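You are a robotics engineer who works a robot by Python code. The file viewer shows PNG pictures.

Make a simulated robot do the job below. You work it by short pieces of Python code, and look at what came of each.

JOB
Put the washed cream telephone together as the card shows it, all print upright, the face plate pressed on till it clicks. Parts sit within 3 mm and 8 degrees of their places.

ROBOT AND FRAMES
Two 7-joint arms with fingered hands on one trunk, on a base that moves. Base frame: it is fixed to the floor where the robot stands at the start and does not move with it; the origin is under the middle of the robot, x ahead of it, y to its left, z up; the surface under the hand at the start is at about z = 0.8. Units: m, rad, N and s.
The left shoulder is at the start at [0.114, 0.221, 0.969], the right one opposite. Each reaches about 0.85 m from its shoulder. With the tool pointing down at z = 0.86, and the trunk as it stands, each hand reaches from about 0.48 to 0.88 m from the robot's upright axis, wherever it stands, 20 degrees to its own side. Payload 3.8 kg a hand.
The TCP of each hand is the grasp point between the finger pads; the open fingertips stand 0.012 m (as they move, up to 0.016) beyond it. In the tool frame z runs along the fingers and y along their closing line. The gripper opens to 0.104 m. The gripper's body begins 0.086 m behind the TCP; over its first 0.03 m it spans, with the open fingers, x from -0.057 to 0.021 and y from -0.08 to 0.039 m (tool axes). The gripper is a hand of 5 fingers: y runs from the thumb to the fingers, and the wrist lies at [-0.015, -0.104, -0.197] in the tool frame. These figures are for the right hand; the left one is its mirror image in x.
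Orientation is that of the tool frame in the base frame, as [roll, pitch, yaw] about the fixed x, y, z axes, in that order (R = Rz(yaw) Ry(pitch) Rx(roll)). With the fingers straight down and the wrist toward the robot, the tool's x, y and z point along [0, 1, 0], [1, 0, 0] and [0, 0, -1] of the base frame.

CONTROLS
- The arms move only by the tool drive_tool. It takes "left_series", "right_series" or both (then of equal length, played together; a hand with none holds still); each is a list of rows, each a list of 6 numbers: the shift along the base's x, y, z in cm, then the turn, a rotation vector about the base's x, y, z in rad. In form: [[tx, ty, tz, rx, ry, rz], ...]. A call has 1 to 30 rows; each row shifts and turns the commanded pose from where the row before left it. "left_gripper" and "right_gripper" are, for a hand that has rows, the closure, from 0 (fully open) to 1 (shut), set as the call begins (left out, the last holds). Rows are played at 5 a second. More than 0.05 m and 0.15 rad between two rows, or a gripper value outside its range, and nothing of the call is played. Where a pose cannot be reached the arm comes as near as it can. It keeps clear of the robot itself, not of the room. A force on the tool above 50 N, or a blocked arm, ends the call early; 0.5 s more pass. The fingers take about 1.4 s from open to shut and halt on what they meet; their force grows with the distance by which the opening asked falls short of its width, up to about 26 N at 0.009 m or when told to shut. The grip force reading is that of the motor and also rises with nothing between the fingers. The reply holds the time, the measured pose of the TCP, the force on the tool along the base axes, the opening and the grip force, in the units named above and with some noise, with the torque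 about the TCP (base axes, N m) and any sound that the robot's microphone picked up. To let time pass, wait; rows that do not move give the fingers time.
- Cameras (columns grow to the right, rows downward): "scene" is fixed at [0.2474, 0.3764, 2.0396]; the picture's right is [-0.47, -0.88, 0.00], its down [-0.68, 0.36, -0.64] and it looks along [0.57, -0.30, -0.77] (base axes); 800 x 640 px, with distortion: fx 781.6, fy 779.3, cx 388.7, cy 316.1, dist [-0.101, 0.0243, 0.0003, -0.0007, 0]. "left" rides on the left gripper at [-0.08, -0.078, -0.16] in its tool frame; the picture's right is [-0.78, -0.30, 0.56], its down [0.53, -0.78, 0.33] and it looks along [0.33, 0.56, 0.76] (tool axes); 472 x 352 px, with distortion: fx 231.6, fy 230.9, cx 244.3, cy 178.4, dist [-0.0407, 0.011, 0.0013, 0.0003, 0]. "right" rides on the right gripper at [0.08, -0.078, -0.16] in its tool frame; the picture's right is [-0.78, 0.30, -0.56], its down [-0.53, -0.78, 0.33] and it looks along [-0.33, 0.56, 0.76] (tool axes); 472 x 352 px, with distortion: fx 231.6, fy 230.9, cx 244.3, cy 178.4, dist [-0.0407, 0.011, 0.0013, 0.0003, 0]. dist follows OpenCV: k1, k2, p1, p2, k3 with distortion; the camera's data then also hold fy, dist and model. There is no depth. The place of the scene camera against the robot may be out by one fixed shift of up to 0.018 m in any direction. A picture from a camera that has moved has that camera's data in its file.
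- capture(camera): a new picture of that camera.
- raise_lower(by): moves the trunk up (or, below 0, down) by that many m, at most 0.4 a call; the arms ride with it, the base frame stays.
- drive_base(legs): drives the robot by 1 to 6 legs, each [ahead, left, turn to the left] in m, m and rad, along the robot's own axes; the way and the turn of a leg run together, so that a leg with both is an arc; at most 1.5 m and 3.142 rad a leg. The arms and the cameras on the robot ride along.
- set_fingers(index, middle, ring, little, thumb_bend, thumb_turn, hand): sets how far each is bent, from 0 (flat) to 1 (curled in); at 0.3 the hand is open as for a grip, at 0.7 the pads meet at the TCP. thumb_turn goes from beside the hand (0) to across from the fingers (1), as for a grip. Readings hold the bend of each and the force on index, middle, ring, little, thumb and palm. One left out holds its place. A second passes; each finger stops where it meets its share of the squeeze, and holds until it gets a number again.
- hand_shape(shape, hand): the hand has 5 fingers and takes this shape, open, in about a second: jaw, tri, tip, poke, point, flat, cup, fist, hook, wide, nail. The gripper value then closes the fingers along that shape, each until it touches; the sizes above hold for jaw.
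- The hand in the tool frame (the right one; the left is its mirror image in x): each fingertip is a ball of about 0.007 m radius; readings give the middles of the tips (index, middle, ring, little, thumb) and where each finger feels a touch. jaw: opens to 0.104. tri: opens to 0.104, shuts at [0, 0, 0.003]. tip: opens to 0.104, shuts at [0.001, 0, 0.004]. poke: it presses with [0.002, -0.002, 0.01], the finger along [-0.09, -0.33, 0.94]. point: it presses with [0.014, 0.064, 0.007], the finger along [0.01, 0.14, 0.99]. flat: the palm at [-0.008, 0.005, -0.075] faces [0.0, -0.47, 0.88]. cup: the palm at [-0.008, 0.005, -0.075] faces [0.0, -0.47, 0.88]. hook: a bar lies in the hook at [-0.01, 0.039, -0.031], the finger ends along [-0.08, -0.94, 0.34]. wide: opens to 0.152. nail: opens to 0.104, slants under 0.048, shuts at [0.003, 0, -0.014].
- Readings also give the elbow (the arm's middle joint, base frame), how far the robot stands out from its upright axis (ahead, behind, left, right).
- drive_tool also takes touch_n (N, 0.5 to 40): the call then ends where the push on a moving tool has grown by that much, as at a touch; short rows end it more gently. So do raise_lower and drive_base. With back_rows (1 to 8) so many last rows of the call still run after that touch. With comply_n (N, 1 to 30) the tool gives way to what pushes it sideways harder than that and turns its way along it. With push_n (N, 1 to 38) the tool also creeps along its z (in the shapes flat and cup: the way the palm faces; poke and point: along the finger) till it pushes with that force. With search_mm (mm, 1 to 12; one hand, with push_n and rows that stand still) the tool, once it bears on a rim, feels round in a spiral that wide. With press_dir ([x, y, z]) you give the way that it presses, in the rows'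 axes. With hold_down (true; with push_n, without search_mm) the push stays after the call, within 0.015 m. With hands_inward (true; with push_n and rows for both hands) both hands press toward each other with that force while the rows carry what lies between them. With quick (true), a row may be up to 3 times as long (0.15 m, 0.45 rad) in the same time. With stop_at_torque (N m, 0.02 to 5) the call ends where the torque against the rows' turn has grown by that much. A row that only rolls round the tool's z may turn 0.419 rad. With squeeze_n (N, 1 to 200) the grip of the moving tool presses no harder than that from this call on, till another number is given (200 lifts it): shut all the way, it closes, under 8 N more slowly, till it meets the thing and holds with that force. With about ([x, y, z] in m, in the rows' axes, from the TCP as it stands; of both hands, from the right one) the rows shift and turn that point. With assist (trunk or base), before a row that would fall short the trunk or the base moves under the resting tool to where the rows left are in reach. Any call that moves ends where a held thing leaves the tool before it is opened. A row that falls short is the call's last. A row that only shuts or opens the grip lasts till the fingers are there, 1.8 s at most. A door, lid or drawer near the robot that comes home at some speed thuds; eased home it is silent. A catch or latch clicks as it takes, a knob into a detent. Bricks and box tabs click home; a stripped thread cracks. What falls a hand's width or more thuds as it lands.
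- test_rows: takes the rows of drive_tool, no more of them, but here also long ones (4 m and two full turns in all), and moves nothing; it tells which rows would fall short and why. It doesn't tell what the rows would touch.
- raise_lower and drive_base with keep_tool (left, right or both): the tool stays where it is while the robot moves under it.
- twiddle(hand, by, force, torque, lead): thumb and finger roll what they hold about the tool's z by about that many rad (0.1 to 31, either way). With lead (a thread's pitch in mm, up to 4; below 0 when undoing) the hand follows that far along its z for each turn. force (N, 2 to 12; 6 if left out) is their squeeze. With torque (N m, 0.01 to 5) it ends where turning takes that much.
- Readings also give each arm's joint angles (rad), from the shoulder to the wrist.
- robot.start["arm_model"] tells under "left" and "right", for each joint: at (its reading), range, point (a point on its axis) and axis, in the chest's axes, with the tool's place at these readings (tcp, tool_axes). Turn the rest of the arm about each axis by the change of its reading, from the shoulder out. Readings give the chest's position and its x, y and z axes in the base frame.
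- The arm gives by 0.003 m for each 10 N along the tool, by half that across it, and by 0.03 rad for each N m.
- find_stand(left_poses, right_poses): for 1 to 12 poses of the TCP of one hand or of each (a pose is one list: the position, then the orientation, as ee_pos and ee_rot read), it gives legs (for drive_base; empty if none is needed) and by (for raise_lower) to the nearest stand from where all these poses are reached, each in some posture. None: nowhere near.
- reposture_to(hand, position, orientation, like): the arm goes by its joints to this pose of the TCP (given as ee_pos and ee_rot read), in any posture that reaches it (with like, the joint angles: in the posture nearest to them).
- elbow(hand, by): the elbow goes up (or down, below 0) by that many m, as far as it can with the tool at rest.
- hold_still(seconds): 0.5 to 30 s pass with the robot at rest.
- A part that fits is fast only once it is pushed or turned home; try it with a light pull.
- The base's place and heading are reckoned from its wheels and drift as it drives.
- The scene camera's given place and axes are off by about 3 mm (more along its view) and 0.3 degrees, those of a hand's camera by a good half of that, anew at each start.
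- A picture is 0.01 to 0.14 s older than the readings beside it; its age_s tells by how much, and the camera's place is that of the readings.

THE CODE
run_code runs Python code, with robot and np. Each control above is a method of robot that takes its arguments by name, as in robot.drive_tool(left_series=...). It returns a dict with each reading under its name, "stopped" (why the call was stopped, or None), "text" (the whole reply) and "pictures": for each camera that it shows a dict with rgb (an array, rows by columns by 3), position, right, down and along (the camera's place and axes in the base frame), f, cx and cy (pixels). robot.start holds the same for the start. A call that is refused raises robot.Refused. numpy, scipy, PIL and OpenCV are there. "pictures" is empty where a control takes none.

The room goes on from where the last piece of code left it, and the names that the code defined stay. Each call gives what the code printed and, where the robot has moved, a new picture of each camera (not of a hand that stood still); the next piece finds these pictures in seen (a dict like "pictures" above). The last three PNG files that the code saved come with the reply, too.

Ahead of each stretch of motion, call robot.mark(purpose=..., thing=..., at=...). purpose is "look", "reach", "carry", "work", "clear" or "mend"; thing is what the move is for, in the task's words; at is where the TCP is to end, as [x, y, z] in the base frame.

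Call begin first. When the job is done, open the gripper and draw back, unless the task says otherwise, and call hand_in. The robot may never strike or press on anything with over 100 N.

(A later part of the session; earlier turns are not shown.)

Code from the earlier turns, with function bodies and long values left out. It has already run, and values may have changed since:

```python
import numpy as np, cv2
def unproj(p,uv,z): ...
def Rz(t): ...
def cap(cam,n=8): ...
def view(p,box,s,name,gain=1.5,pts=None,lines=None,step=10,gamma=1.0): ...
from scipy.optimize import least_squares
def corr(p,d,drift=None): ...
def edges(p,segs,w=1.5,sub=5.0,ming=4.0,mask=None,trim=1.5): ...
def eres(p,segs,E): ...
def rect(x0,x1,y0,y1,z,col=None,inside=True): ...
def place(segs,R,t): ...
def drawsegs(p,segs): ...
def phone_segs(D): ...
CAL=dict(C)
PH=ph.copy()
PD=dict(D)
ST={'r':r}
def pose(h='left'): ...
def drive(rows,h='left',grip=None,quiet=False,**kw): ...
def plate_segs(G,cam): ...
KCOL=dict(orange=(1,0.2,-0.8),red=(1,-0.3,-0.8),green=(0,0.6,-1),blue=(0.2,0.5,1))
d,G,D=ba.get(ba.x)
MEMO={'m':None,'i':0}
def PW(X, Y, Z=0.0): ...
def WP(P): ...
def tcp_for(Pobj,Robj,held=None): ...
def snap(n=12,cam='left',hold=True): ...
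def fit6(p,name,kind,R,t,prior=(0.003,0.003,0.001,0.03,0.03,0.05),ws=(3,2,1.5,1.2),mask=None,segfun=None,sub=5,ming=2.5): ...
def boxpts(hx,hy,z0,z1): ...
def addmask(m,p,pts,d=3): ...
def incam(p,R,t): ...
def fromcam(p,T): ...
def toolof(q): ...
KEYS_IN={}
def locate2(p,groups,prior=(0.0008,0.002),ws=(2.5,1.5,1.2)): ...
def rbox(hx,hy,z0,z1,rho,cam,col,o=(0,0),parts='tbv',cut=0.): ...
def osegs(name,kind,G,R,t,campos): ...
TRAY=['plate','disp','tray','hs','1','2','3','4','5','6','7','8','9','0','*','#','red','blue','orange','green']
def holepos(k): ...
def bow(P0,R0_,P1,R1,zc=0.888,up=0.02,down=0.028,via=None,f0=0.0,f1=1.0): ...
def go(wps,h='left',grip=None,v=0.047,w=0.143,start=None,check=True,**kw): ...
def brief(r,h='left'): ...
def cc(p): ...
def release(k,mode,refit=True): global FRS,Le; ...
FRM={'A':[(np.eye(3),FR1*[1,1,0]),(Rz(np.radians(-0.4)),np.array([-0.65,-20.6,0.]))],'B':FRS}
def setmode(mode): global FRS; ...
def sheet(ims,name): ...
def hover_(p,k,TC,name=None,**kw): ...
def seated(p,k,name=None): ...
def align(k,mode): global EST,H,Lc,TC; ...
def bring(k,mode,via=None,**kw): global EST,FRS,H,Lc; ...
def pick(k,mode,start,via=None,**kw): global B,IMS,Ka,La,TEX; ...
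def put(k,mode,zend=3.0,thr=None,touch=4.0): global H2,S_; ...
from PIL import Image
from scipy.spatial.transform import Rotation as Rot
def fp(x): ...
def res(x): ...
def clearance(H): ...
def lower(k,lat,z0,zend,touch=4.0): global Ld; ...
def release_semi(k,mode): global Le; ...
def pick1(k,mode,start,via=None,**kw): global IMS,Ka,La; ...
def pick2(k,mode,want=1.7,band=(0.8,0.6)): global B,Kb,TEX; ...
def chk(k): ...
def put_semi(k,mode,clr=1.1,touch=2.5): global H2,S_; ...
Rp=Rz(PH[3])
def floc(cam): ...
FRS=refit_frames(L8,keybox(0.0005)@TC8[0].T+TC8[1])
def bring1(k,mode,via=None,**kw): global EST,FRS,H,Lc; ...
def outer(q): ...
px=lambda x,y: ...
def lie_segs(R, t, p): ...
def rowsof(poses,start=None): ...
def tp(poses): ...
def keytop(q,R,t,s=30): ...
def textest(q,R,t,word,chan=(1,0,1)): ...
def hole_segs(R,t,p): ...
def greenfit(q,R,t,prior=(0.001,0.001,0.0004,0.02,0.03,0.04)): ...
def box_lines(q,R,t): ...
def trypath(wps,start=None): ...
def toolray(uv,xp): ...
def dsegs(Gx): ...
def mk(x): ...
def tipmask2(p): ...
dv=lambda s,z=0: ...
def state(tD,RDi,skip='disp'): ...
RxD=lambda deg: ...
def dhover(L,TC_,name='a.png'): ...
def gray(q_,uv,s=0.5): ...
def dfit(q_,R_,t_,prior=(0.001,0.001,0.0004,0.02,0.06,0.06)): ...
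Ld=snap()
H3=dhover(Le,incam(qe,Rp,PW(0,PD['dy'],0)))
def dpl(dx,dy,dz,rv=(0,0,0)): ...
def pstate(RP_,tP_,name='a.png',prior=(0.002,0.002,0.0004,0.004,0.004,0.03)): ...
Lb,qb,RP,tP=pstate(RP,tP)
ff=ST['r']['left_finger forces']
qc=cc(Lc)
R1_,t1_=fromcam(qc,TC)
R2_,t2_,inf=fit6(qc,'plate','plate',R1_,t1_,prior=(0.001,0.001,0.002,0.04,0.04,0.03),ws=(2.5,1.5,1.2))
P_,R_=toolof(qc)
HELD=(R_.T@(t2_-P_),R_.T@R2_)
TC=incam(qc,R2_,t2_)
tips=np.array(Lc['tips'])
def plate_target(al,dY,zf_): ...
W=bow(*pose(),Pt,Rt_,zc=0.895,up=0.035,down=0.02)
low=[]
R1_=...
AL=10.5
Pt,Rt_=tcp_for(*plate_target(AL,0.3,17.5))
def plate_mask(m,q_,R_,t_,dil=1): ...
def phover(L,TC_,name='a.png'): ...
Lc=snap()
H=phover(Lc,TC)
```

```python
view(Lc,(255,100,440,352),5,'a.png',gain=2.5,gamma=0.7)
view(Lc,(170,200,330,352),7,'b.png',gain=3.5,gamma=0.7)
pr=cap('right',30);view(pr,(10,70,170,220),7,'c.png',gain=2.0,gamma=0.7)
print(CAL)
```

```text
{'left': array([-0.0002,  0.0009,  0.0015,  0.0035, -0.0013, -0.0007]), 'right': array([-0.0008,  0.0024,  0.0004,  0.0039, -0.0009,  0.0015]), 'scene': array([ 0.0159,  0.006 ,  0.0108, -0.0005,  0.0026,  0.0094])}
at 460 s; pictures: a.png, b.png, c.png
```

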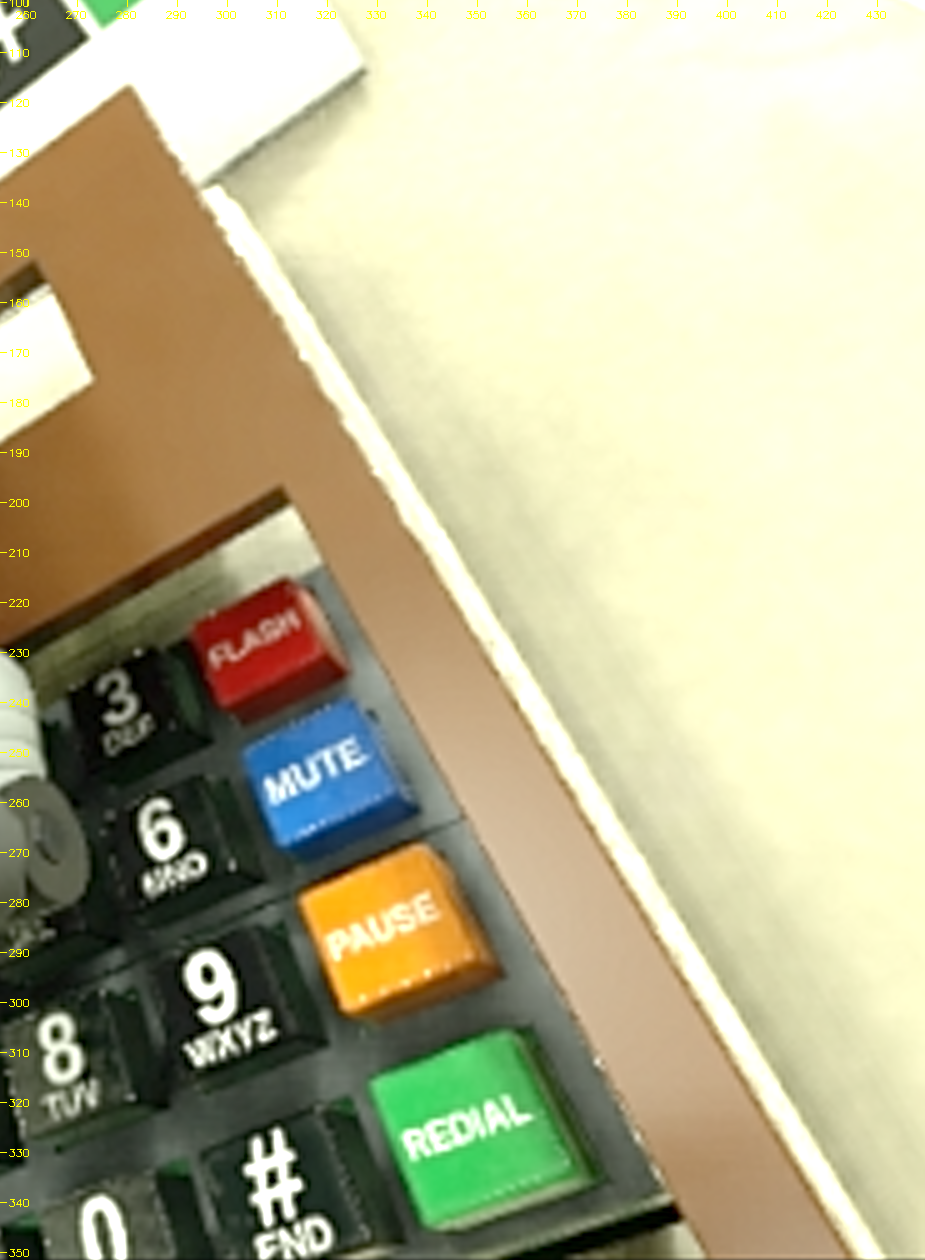

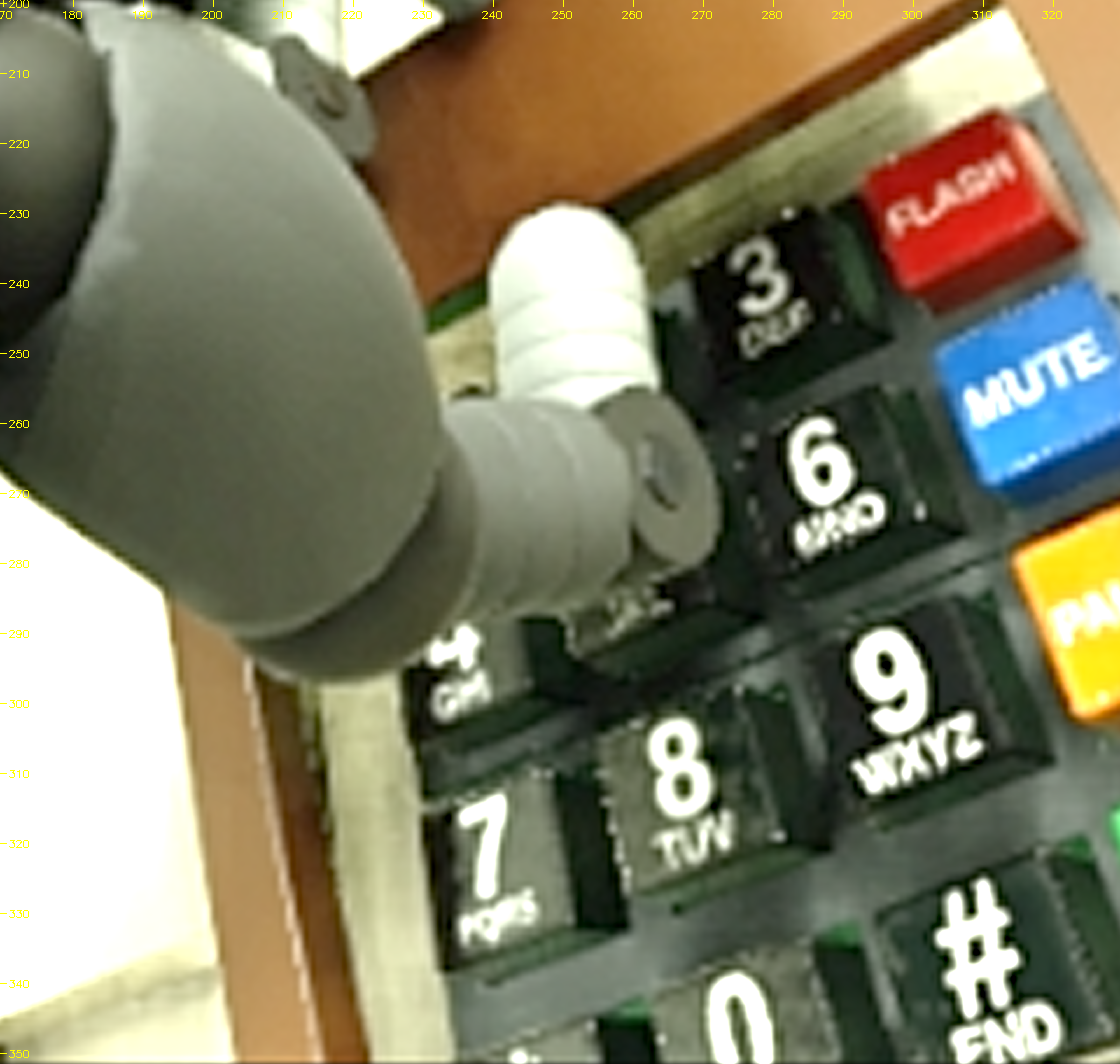

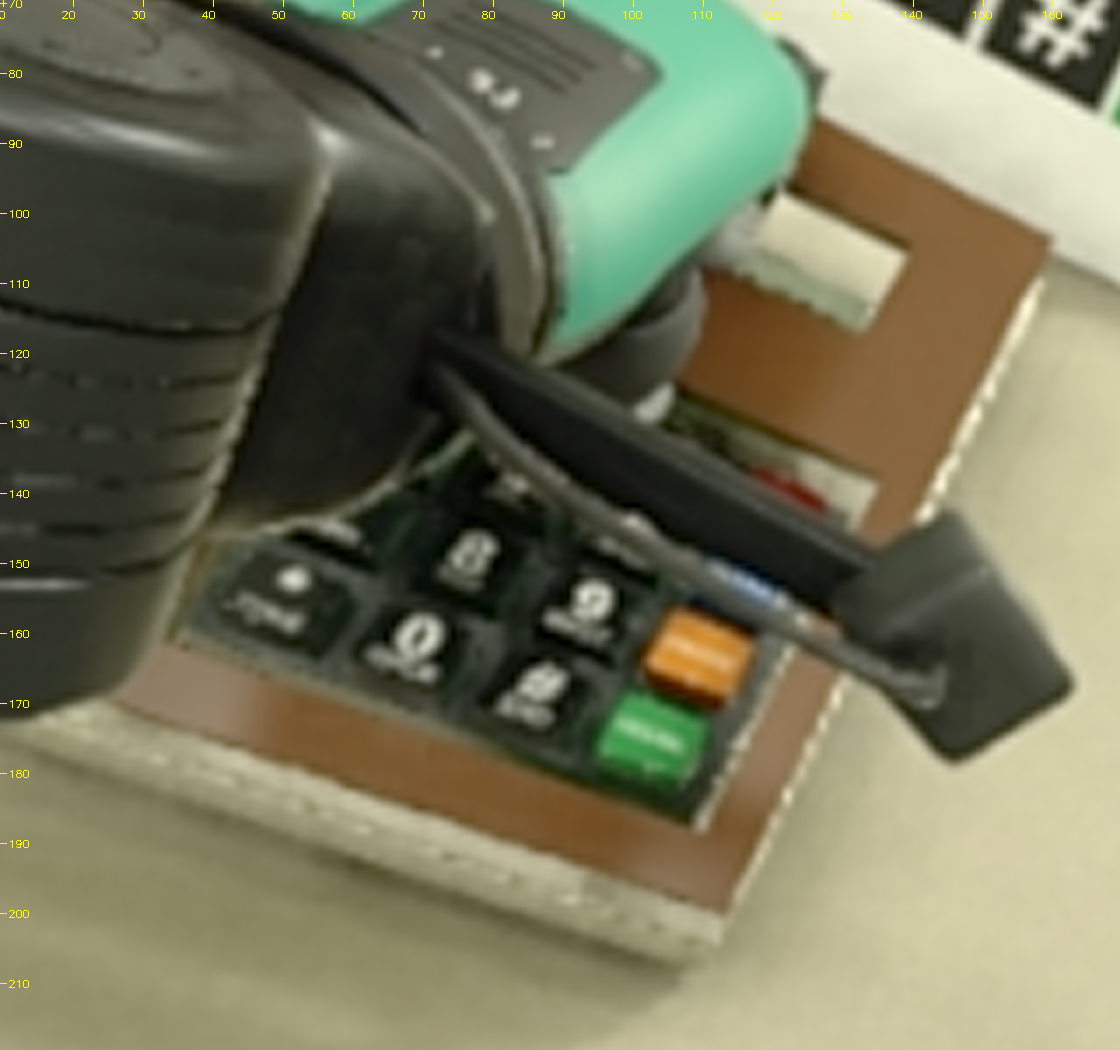

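```python
qr=cc(pr);print('right cam in phone frame',WP(qr['position']),'left',WP(cc(Lc)['position']))
R1_,t1_=fromcam(cc(Lc),TC)
ex=[e for Rf,tf in FRS for e in place(rect(-G['fa'],G['fa'],-G['fb'],G['fb'],G['fh']),Rp@Rf,PW(*tf))]
view(qr,(10,70,170,220),7,'c.png',gain=2.0,gamma=0.7,lines=drawsegs(qr,place(plate_segs(G,None),R1_,t1_)+place(phone_segs(PD),Rp,PH[:3])[20:])+[l for k_ in KEYS_IN for l in box_lines(qr,Rp,PW(*holepos(k_)[0]))[:1]])
print('as held: rot',np.degrees(Rot.from_matrix(Rp.T@R1_).as_rotvec()).round(2),WP(t1_))
```

```text
right cam in phone frame [  66.9417 -170.7094  409.1247] left [ 71.1191 -51.5993 177.7845]
as held: rot [10.57 -0.11 -0.45] [-0.0739 -3.5398 28.0698]
at 460 s; pictures: c.png
```

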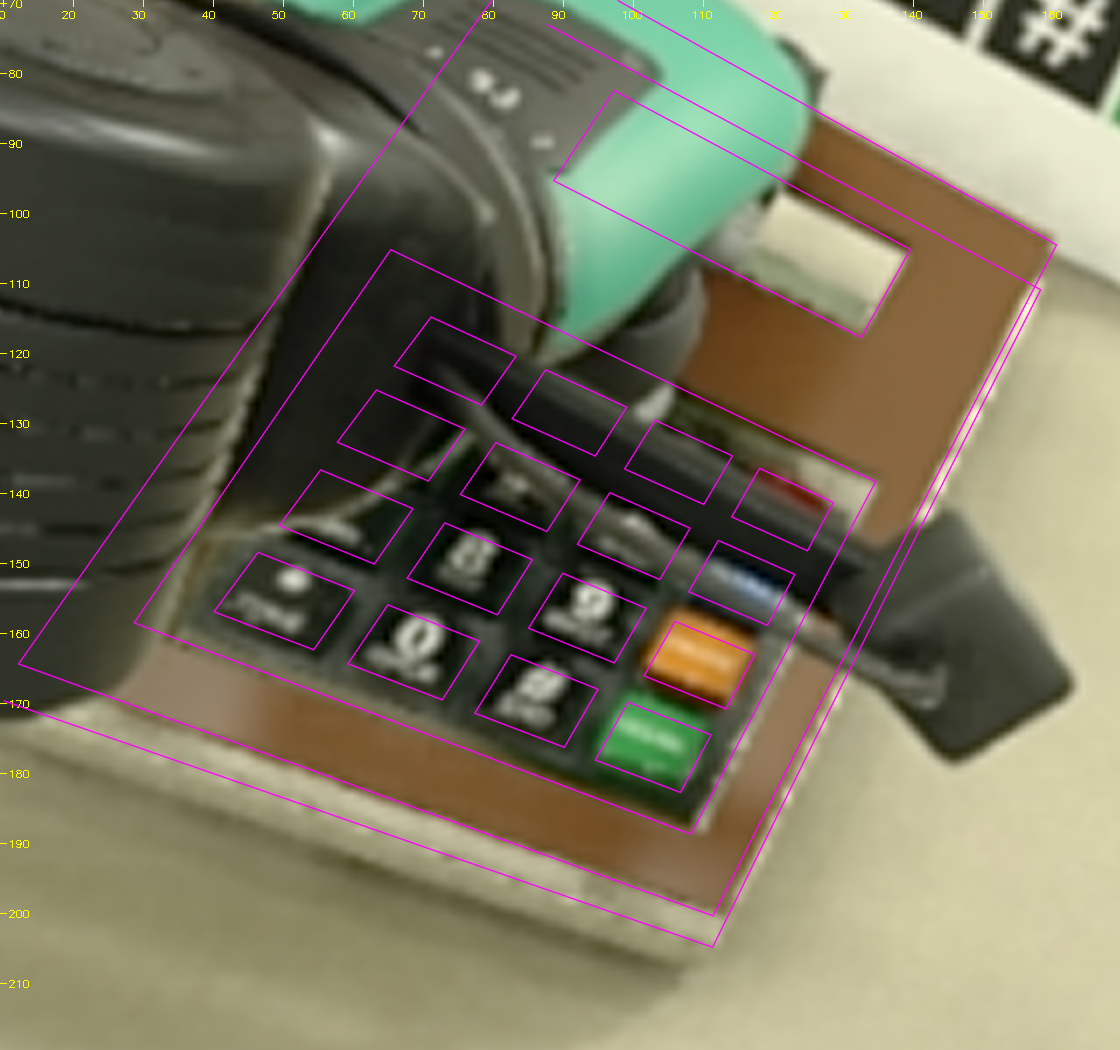

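```python
pa_=lambda x,y:np.array([255+(x+0.5)/5-0.5,100+(y+0.5)/5-0.5])
cor={'red':[(190,622),(290,575),(320,650),(218,700)],'blue':[(242,742),(350,697),(385,790),(283,845)],'orange':[(298,890),(428,842),(478,960),(345,1012)],'green':[(367,1078),(510,1028),(573,1175),(422,1222)]}
for nme,q_ in (('raw',cc(Lc)),('located',H['q'])):
    print(nme)
    for k_,c_ in cor.items():
        w_=np.array([WP(np.ravel(unproj(q_,pa_(*u),PH[2]+G['kh']))) for u in c_]);print(k_,w_.mean(0).round(1),'size',(w_[[1,2],0].mean()-w_[[0,3],0].mean()).round(1),(w_[[0,1],1].mean()-w_[[2,3],1].mean()).round(1),'model',holepos(k_)[0].round(1))
    for t_,u,z_ in (('base corner',(220,185),5.5),('gap',(465,820),12.56),('gap',(292,885),12.56),('front edge',(505,1245),12.56),('front edge',(665,1192),12.56),('rear edge',(322,567),12.56),('pocket front',(680,1215),5.5)): print(t_,WP(np.ravel(unproj(q_,pa_(*u),PH[2]+z_/1000))).round(1))
# the same in the picture taken after the display went in
q_=H3['q'];view(q_,(290,235,400,352),9,'a.png',gain=2.0,lines=drawsegs(q_,ex)+[l for k_ in KEYS_IN for l in box_lines(q_,Rp,PW(*holepos(k_)[0]))[:1]],gamma=0.8)
```

```text
raw
red [36.  34.8 21.9] size 16.9 13.4 model [36.1 34.1  0. ]
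blue [36.4 13.1 21.9] size 16.1 14.4 model [36.1 12.1  0. ]
orange [36.8 -8.5 21.9] size 17.6 14.7 model [ 36.7 -10.8   0. ]
green [ 36.2 -30.5  21.9] size 17.4 14.5 model [ 36.5 -32.8   0. ]
base corner [ 65.2 142.2   5.5]
gap [50.2  2.  12.6]
gap [25.   3.3 12.6]
front edge [ 32.8 -41.1  12.6]
front edge [ 51.1 -40.9  12.6]
rear edge [48.4 45.1 12.6]
pocket front [ 50.5 -42.7   5.5]
located
red [36.4 35.  21.9] size 17.0 13.4 model [36.1 34.1  0. ]
blue [36.9 13.2 21.9] size 16.1 14.5 model [36.1 12.1  0. ]
orange [37.3 -8.4 21.9] size 17.7 14.7 model [ 36.7 -10.8   0. ]
green [ 36.6 -30.5  21.9] size 17.4 14.5 model [ 36.5 -32.8   0. ]
base corner [ 65.6 142.6   5.5]
gap [50.6  2.1 12.6]
gap [25.4  3.4 12.6]
front edge [ 33.2 -41.1  12.6]
front edge [ 51.6 -40.8  12.6]
rear edge [48.8 45.3 12.6]
pocket front [ 51.  -42.7   5.5]
at 460 s; pictures: a.png
```

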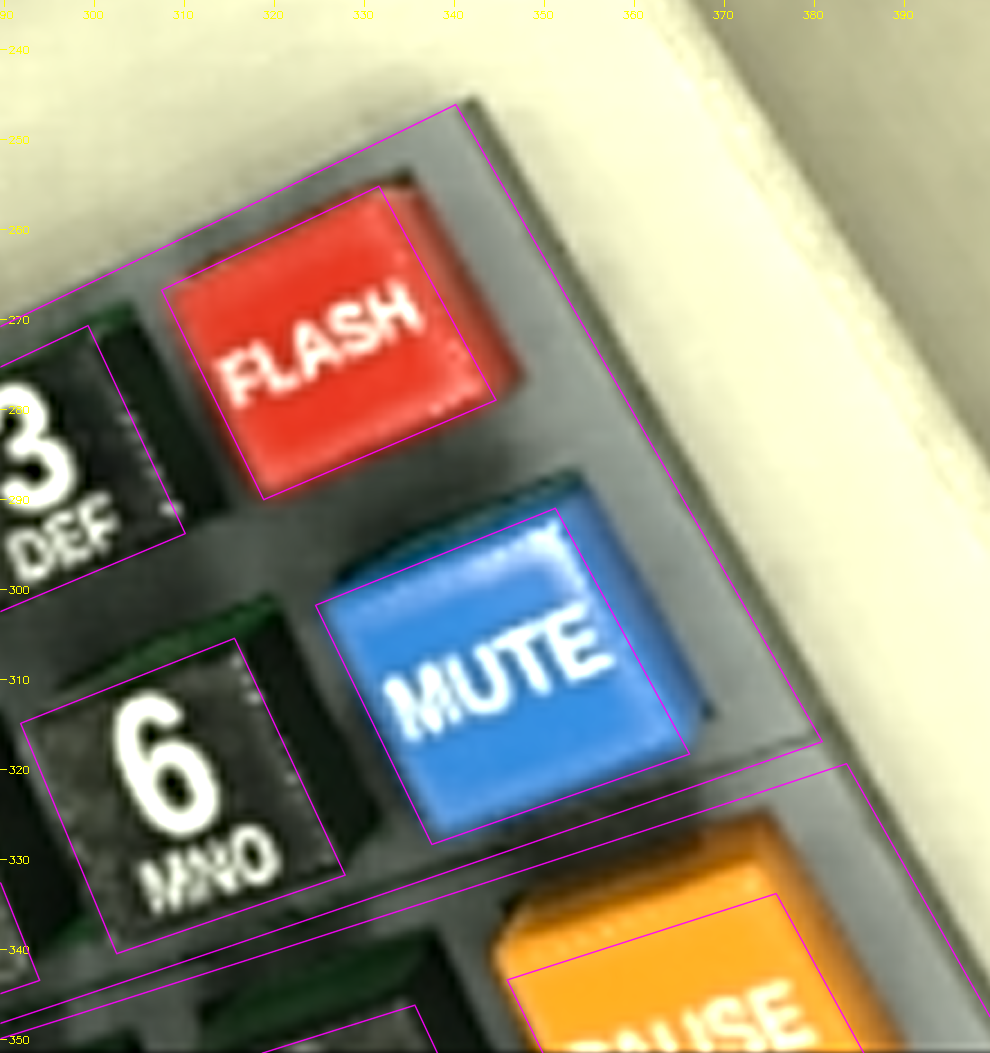

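```python
FRS=[FRS[0],(Rz(np.radians(-0.1)),np.array([0.5,-20.55,0]))];FRM['A']=FRS;setmode('A')
KC2={'red':(1,-0.5,-0.5),'blue':(-1,0,1),'orange':(1,0,-1),'green':(-0.5,1,-0.5)}
def plate_loc(view_):
    h=G['ph'];sil=(-0.5,-1,-1);o=rect(-G['pa'],G['pa'],G['p0'],G['p1'],h,sil);w_=rect(-G['wa'],G['wa'],-G['wb'],G['wb'],h,(1,-0.2,-0.8),False);v_=rect(-G['va'],G['va'],G['vy']-G['vb'],G['vy']+G['vb'],h,sil,False)
    ts=lambda e:(e[0],e[1],(e[2][0],(1,0.5,0.2)))
    if view_=='left': return [o[2],o[3],w_[1],ts(w_[2]),ts(w_[3]),v_[0],v_[1],ts(v_[2]),o[1]]
    return [o[2],o[1],w_[0],v_[0],v_[1],o[0]]
def phone_feats(q_,view_):
    s=[]
    for k_ in (KC2 if view_=='left' else ('orange','green')):
        t_=PW(*holepos(k_)[0]);s+=place(rbox(G['ka'],G['kb'],G['fh']-0.0008,G['kh'],0.0008,Rp.T@(q_['position']-t_),KC2[k_],parts='tb'),Rp,t_)
    f=[]
    if view_=='left':
        for j,(Rf,tf) in enumerate(FRS):
            o=rect(-G['fa'],G['fa'],-G['fb'],G['fb'],G['fh'],(-1,-1,-1));f+=place([o[3]]+([o[2]] if j==0 else []),Rp@Rf,PW(*tf))
        f+=place(phone_segs(PD)[:1],Rp,PH[:3])
    return s,f,place(phone_segs(PD),Rp,PH[:3])[8:]
def rmask(q_,P_,R_):
    m=np.zeros((352,472),np.uint8)
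    ball=lambda c,r_:np.array([c+r_*np.array(v) for v in ((1,0,0),(-1,0,0),(0,1,0),(0,-1,0),(0,0,1),(0,0,-1),(.7,.7,0),(-.7,.7,0),(.7,-.7,0),(-.7,-.7,0))])
    T_=lambda v:P_+R_@np.array(v)
    for a_,b_ in (((T_([-0.08,-0.078,-0.16]),0.026),(T_([-0.08,-0.078,-0.16]),0.026)),((T_([-0.075,-0.08,-0.17]),0.016),(T_([0,-0.07,-0.16]),0.02)),((T_([0.012,0.02,-0.06]),0.04),(T_([0.015,-0.07,-0.15]),0.045)),((T_([0,0.025,-0.015]),0.012),(T_([0,-0.045,-0.02]),0.014)),((T_([0.015,-0.104,-0.197]),0.05),(T_([0.1,-0.15,-0.21]),0.045))):
        m=addmask(m,q_,np.vstack([ball(*a_),ball(*b_)]),1)
    return m
def pjoint(L,pr_,TC_,name='a.png',held=True,R_t=None,pp=(0.0015,0.0015,0.0015,0.015,0.03,0.015)):
    L['mask']=tipmask2(L);ql=cc(L);qr_=cc(pr_);x=np.zeros(18);prior=np.r_[[0.001]*3,[0.002]*3,[0.002]*3,[0.005]*3,pp];g=np.array([0,0.061,0.005])
    def un(x):
        a_=corr(ql,x[:6]);b_=corr(qr_,x[6:12]);R_,t_=fromcam(a_,TC_) if held else R_t;Rn=R_@Rot.from_rotvec(x[15:]).as_matrix();return a_,b_,Rn,t_+R_@(g+x[12:15])-Rn@g
    x[6:12]=MEMO.get('xr',np.zeros(6))
    for w in (4,2.5,1.5,1.2):
        a_,b_,R_,t_=un(x);grp=[];ml=L['mask'];mr=rmask(b_,*toolof(a_))
        for vw,q_,m,ix in (('left',a_,ml,0),('right',b_,mr,1)):
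            mp=plate_mask(m.copy(),q_,R_,t_,1);s,f,bs=phone_feats(q_,vw);ww=w if vw=='left' else min(w,2.2);sub=5 if vw=='left' else 3
            mk=mp.copy()
            for k_ in KEYS_IN: mk=addmask(mk,q_,boxpts(G['ka'],G['kb'],G['fh'],G['kh'])@Rp.T+PW(*holepos(k_)[0]),1)
            mb=addmask(mp.copy(),q_,boxpts(0.052,0.046,0,0.022)@Rp.T+PH[:3],1)
            mq=m.copy()
            grp+=[(ix,s,False,edges(q_,s,w=ww,sub=sub,ming=3,mask=mp),0.7),(ix,f,False,edges(q_,f,w=ww,sub=6,ming=5,mask=mk),0.4),(ix,bs,False,edges(q_,bs,w=ww,sub=12,ming=6,mask=mb),0.7)]
            loc=plate_loc(vw);grp.append((ix,loc,True,edges(q_,place(loc,R_,t_),w=min(ww,2.0),sub=9 if vw=='left' else 6,ming=3,mask=mq),0.4))
        def rs(x):
            u_=un(x);return [eres(u_[ix],place(s,u_[2],u_[3]) if mv else s,E) for ix,s,mv,E,sg in grp]
        sg=np.concatenate([np.full(len(E),v) for *_,E,v in grp]);wt=np.ones(len(sg))
        for it in range(3):
            so=least_squares(lambda x:np.r_[wt*np.concatenate(rs(x))/sg,x/prior],x,x_scale=prior);x=so.x;wt=1/np.sqrt(1+(np.concatenate(rs(x))/(0.35*max(1,w/1.3)))**2)
    a_,b_,R_,t_=un(x);MEMO['xr']=x[6:12].copy();rv=np.degrees(Rot.from_matrix(Rp.T@R_).as_rotvec());W_=lambda x_,y_:WP(R_@np.array([x_,y_,0])+t_).round(1)
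    print([(len(e),round(float(np.median(np.abs(e))),2)) if len(e) else 0 for e in rs(x)],(x*1000).round(1))
    print('rot',rv.round(2),'front inner',W_(-G['wa'],-G['wb']),W_(G['wa'],-G['wb']),'front outer',W_(-G['pa'],G['p0']),W_(G['pa'],G['p0']),'mid',W_(0,0.061),'origin',W_(0,0))
    ln=lambda q_,vw:drawsegs(q_,place(plate_segs(G,None),R_,t_)+sum(phone_feats(q_,vw),[]))
    i1=view(a_,(180,100,420,352),4,None,gain=2.0,gamma=0.8,lines=ln(a_,'left'));i2=view(b_,(20,76,170,220),7,None,gain=2.0,gamma=0.8,lines=ln(b_,'right'));Image.fromarray(np.hstack([i1,i2])).save(name)
    return dict(q=a_,qr=b_,R=R_,t=t_,rv=rv,TC=incam(a_,R_,t_),W=W_)
H=pjoint(Lc,pr,TC)
```

```text
[(40, 0.39), (4, 0.27), (7, 0.31), (83, 0.19), (8, 0.4), 0, (11, 0.24), (42, 0.32)] [ -0.    0.3  -1.1   0.6   0.3   0.9   1.    1.1   0.4  -0.6   0.9   2.2   1.1  -1.1   1.3 -29.  -34.4  19.4]
rot [ 8.9  -2.18  0.54] front inner [-48.6 -51.5  22.5] [ 54.8 -50.9  26.5] front outer [-59.5 -65.9  19.8] [ 66.1 -65.1  24.7] mid [ 1.8 53.9 40.9] origin [ 2.5 -6.3 31.5]
at 460 s; pictures: none, as the robot has not moved
```

```python
im=Image.open('a.png');print(im.size);im.crop((0,0,960,1008)).save('b.png');im.crop((960,0,2010,1008)).save('c.png')
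```

```text
(2010, 1008)
at 460 s; pictures: b.png, c.png
```

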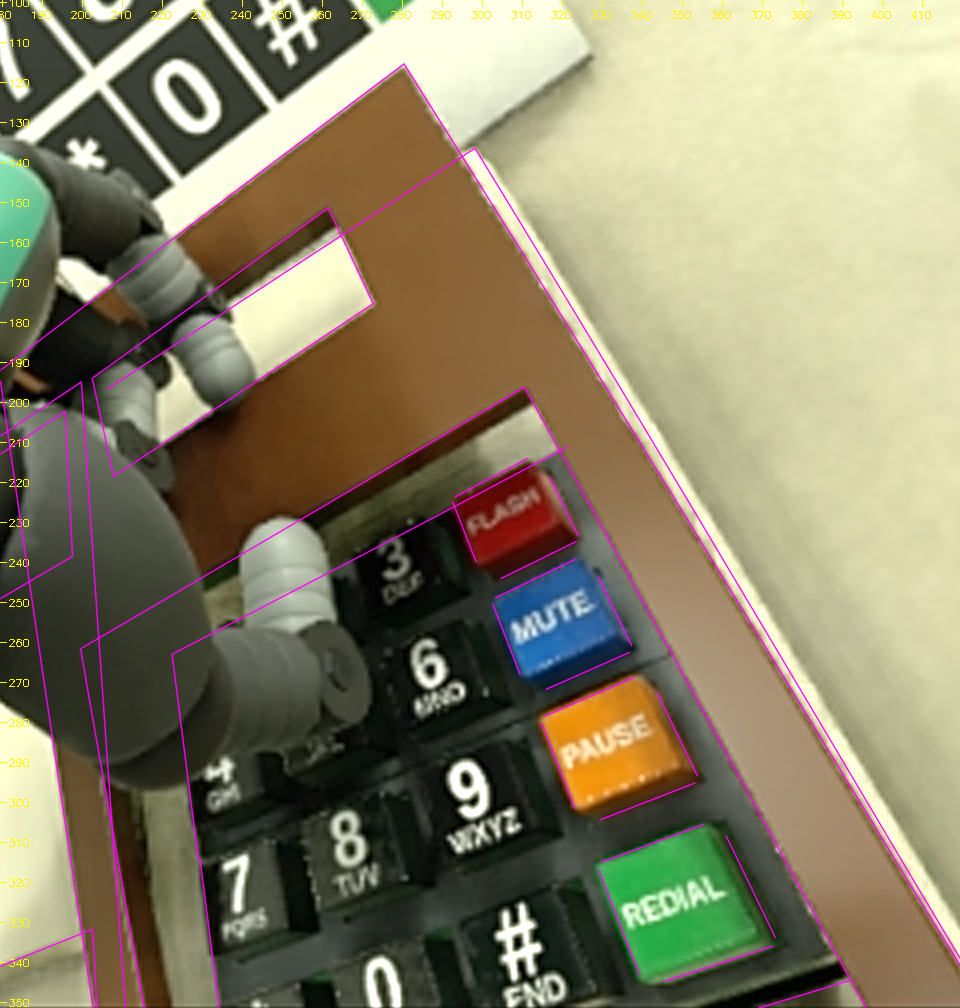

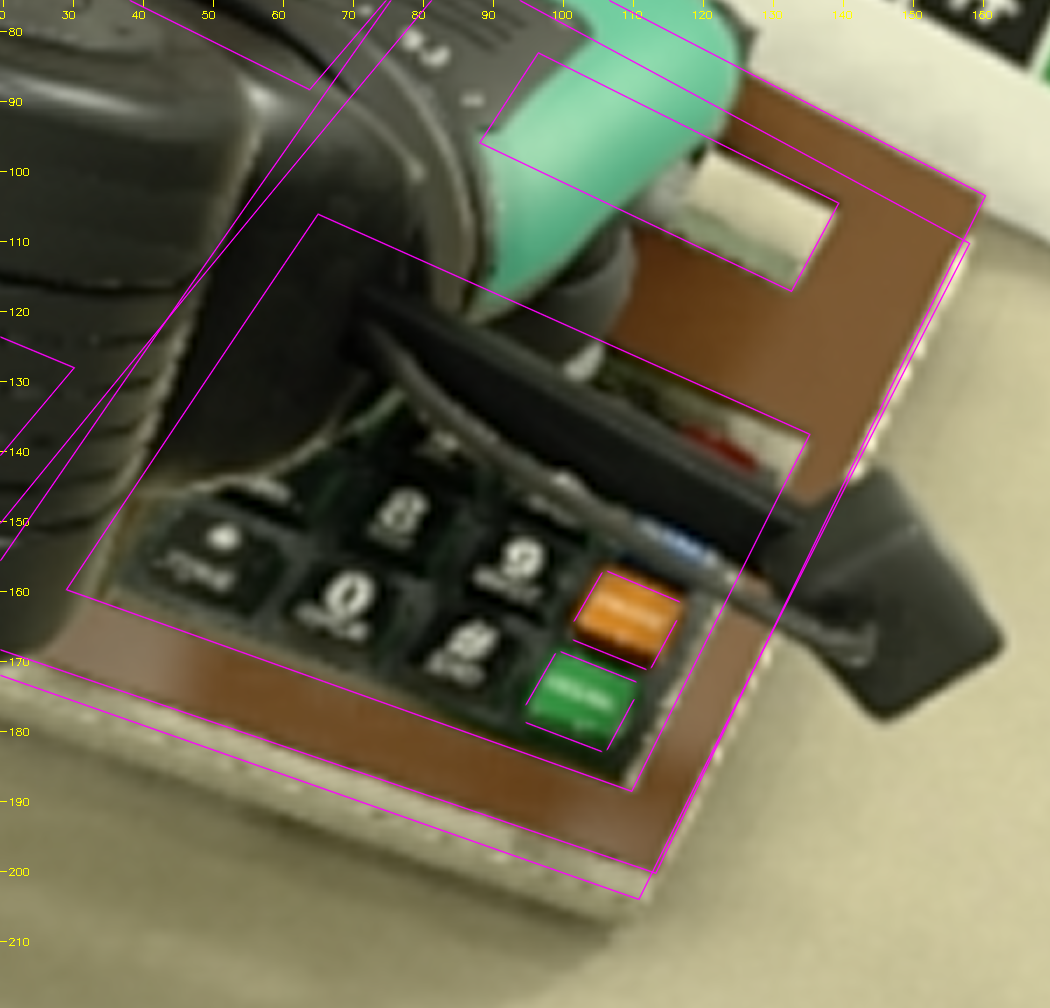

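```python
def pmove(H_,Ro,to,n=3,**kw):
    P_,R_=toolof(H_['q']);D=Ro@H_['R'].T;Pn=to+D@(P_-H_['t']);rv=Rot.from_matrix(D).as_rotvec();print('move',((Pn-P_)@Rp*1000).round(1),np.degrees(rv@Rp).round(1));return Pn-P_,rv
def ptarget(al,X,dY,zf_):
    t_,Ro=plate_target(al,dY,zf_);return Ro,t_+Rp[:,0]*X/1000
dP,rv=pmove(H,*ptarget(10.3,0.5,-1.0,14.5))
lat=dP*[1,1,0];dz=dP*[0,0,1]
rows=[[float(v) for v in np.r_[(lat*a_+dz*b_)*100,rv*a_]] for a_,b_ in ((0.35,0.1),(0.4,0.25),(0.25,0.35),(0,0.3))]
r=drive(rows,touch_n=2.5)
def pj(TC_,**kw):
    global Ld,pr
    Ld=snap();brief(ST['r']);pr=cap('right',16);H_=pjoint(Ld,pr,TC_,name='z.png',**kw);im=Image.open('z.png');im.crop((0,0,960,1008)).save('b.png');im.crop((960,0,2010,1008)).save('c.png');return H_
H=pj(H['TC'])
```

```text
move [-1.5  4.3 -4.6] [ 1.4  2.2 -0.3]
t 460.8  P [ 0.7715 -0.1537  0.8555] hd -86.0 w 0.0262 ff [8.1, 0.1, 0.0, 0.0, 8.1, 0.1] elb [1.08 0.11 1.08] q [ 2.41  0.13 -1.95  1.45  1.17 -1.24  1.6 ] {'left_touch': [[-0.0023, 0.0159, -0.0119], None, None, None, [-0.0007, -0.0153, -0.0096]]}
t 461.3  P [ 0.7715 -0.1537  0.8556] hd -85.9 w 0.0262 ff [8.0, 0.0, 0.0, 0.0, 8.1, 0.0] elb [1.08 0.11 1.08] q [ 2.41  0.13 -1.95  1.45  1.17 -1.24  1.6 ] {'left_mean force': [0.12, 0.21, -0.39], 'left_touch': [[-0.0018, 0.0157, -0.0123], None, None, None, [-0.0009, -0.0165, -0.01]]}
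[(40, 0.31), (3, 0.23), (7, 0.28), (83, 0.15), (6, 0.28), 0, (10, 0.12), (38, 0.1)] [-0.6  0.   0.4  0.3  0.6  0.7  1.   1.  -0.3  0.4  0.4  1.   0.  -0.1  0.1 -3.1 -3.6 -0.4]
rot [10.03  0.01  0.19] front inner [-50.1 -45.4  16.8] [ 53.3 -45.   16.8] front outer [-61.2 -59.7  14.3] [ 64.5 -59.2  14.3] mid [ 1.2 59.6 35.4] origin [ 1.4 -0.5 24.7]
at 461 s; pictures: scene, left, b.png, c.png
```

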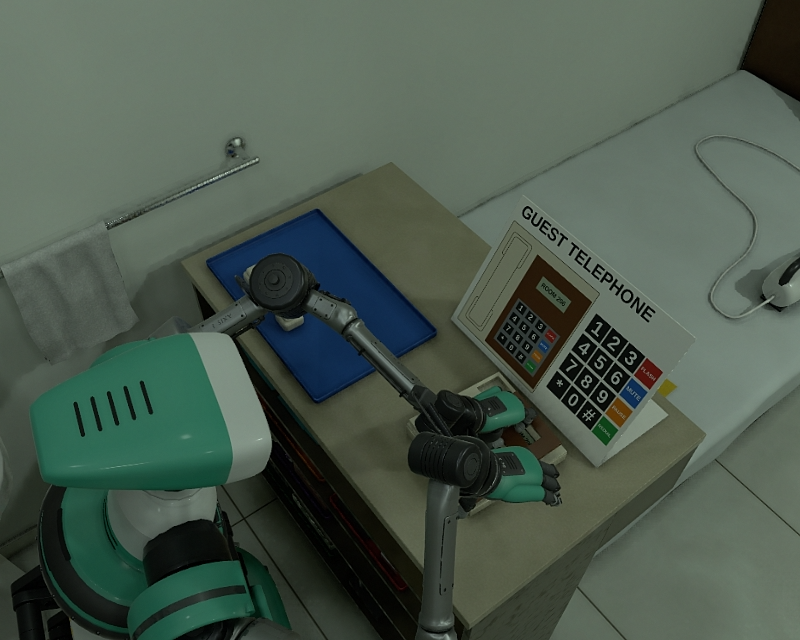

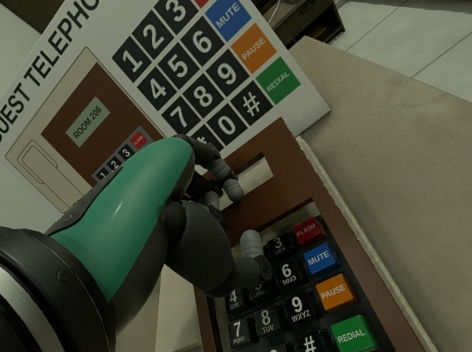

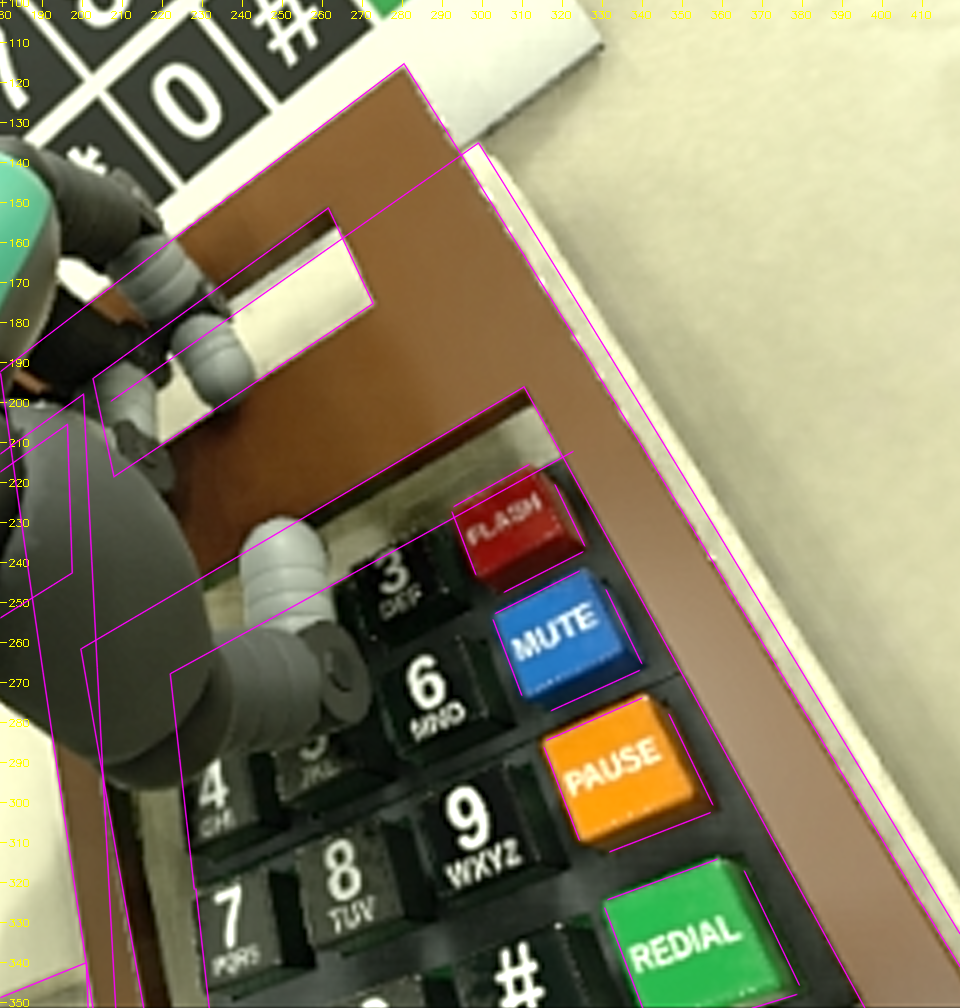

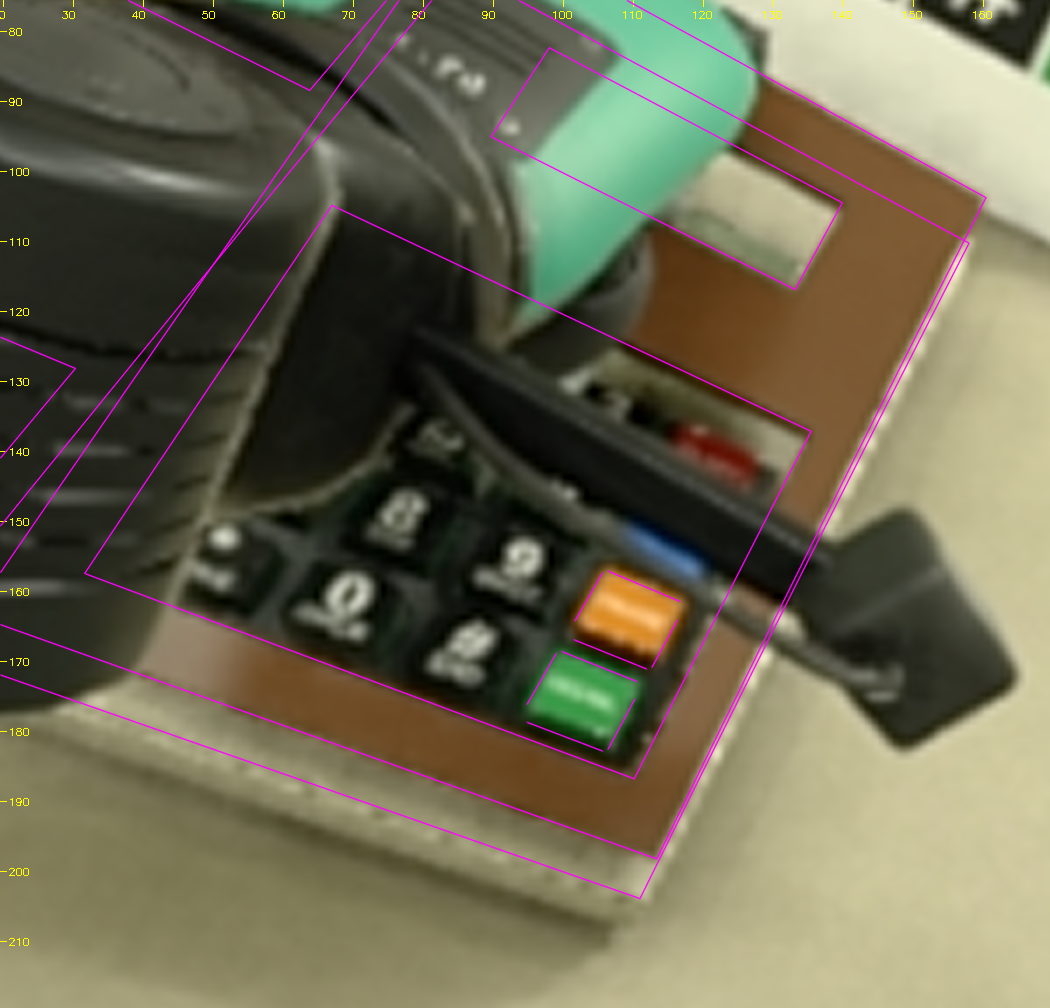

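```python
dP,rv=pmove(H,*ptarget(10.4,0.4,0.5,6.2))
lat=dP*[1,1,0];dz=dP*[0,0,1]
rows=[[float(v) for v in np.r_[(lat*a_+dz*b_)*100,rv*a_]] for a_,b_ in [(0.6,0.08),(0.4,0.12)]+[(0,0.8/7)]*7]
r=drive(rows,touch_n=1.5)
H=pj(H['TC'])
P_,R_=toolof(H['q']);print('thumb low points',[WP(P_+R_@np.array(v)).round(1) for v in ([0,-0.024,-0.0068],[0,-0.044,-0.009])])
```

```text
move [-0.8 -0.  -7.3] [ 0.4  0.  -0.2]
t 463.3  P [ 0.7739 -0.1533  0.8505] hd -85.9 w 0.0262 ff [8.2, 0.1, 0.1, 0.0, 8.2, 0.0] elb [1.08 0.12 1.08] q [ 2.4   0.14 -1.96  1.47  1.14 -1.24  1.62] {'left_touch': [[-0.0023, 0.0166, -0.0116], None, None, None, [-0.0002, -0.0147, -0.0107]]}
t 463.8  P [ 0.774  -0.1533  0.8504] hd -85.8 w 0.0262 ff [8.2, 0.0, 0.0, 0.0, 8.2, 0.0] elb [1.08 0.12 1.08] q [ 2.4   0.14 -1.96  1.47  1.14 -1.24  1.62] {'left_mean force': [-0.48, 0.33, -0.04], 'left_touch': [[-0.0019, 0.0165, -0.012], None, None, None, [-0.0008, -0.0147, -0.011]]}
[(43, 0.19), (2, 0.12), (4, 0.39), (82, 0.18), (6, 0.25), 0, (10, 0.26), (35, 0.23)] [  0.5  -0.3  -0.1   0.3   0.5   1.4   1.1   1.    0.3   0.3   1.3   1.   -0.3   0.    0.1  -7.7  -3.  -11.4]
rot [10.05 -0.47 -0.41] front inner [-52.7 -45.1  10.3] [ 50.7 -45.9  11. ] front outer [-63.9 -59.3   7.6] [ 61.8 -60.3   8.6] mid [-0.3 59.2 29.2] origin [-0.7 -0.8 18.6]
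thumb low points [array([-3.6, 36.9, 24.5]), array([-3.7, 16.9, 22.1])]
at 464 s; pictures: scene, left, b.png, c.png
```

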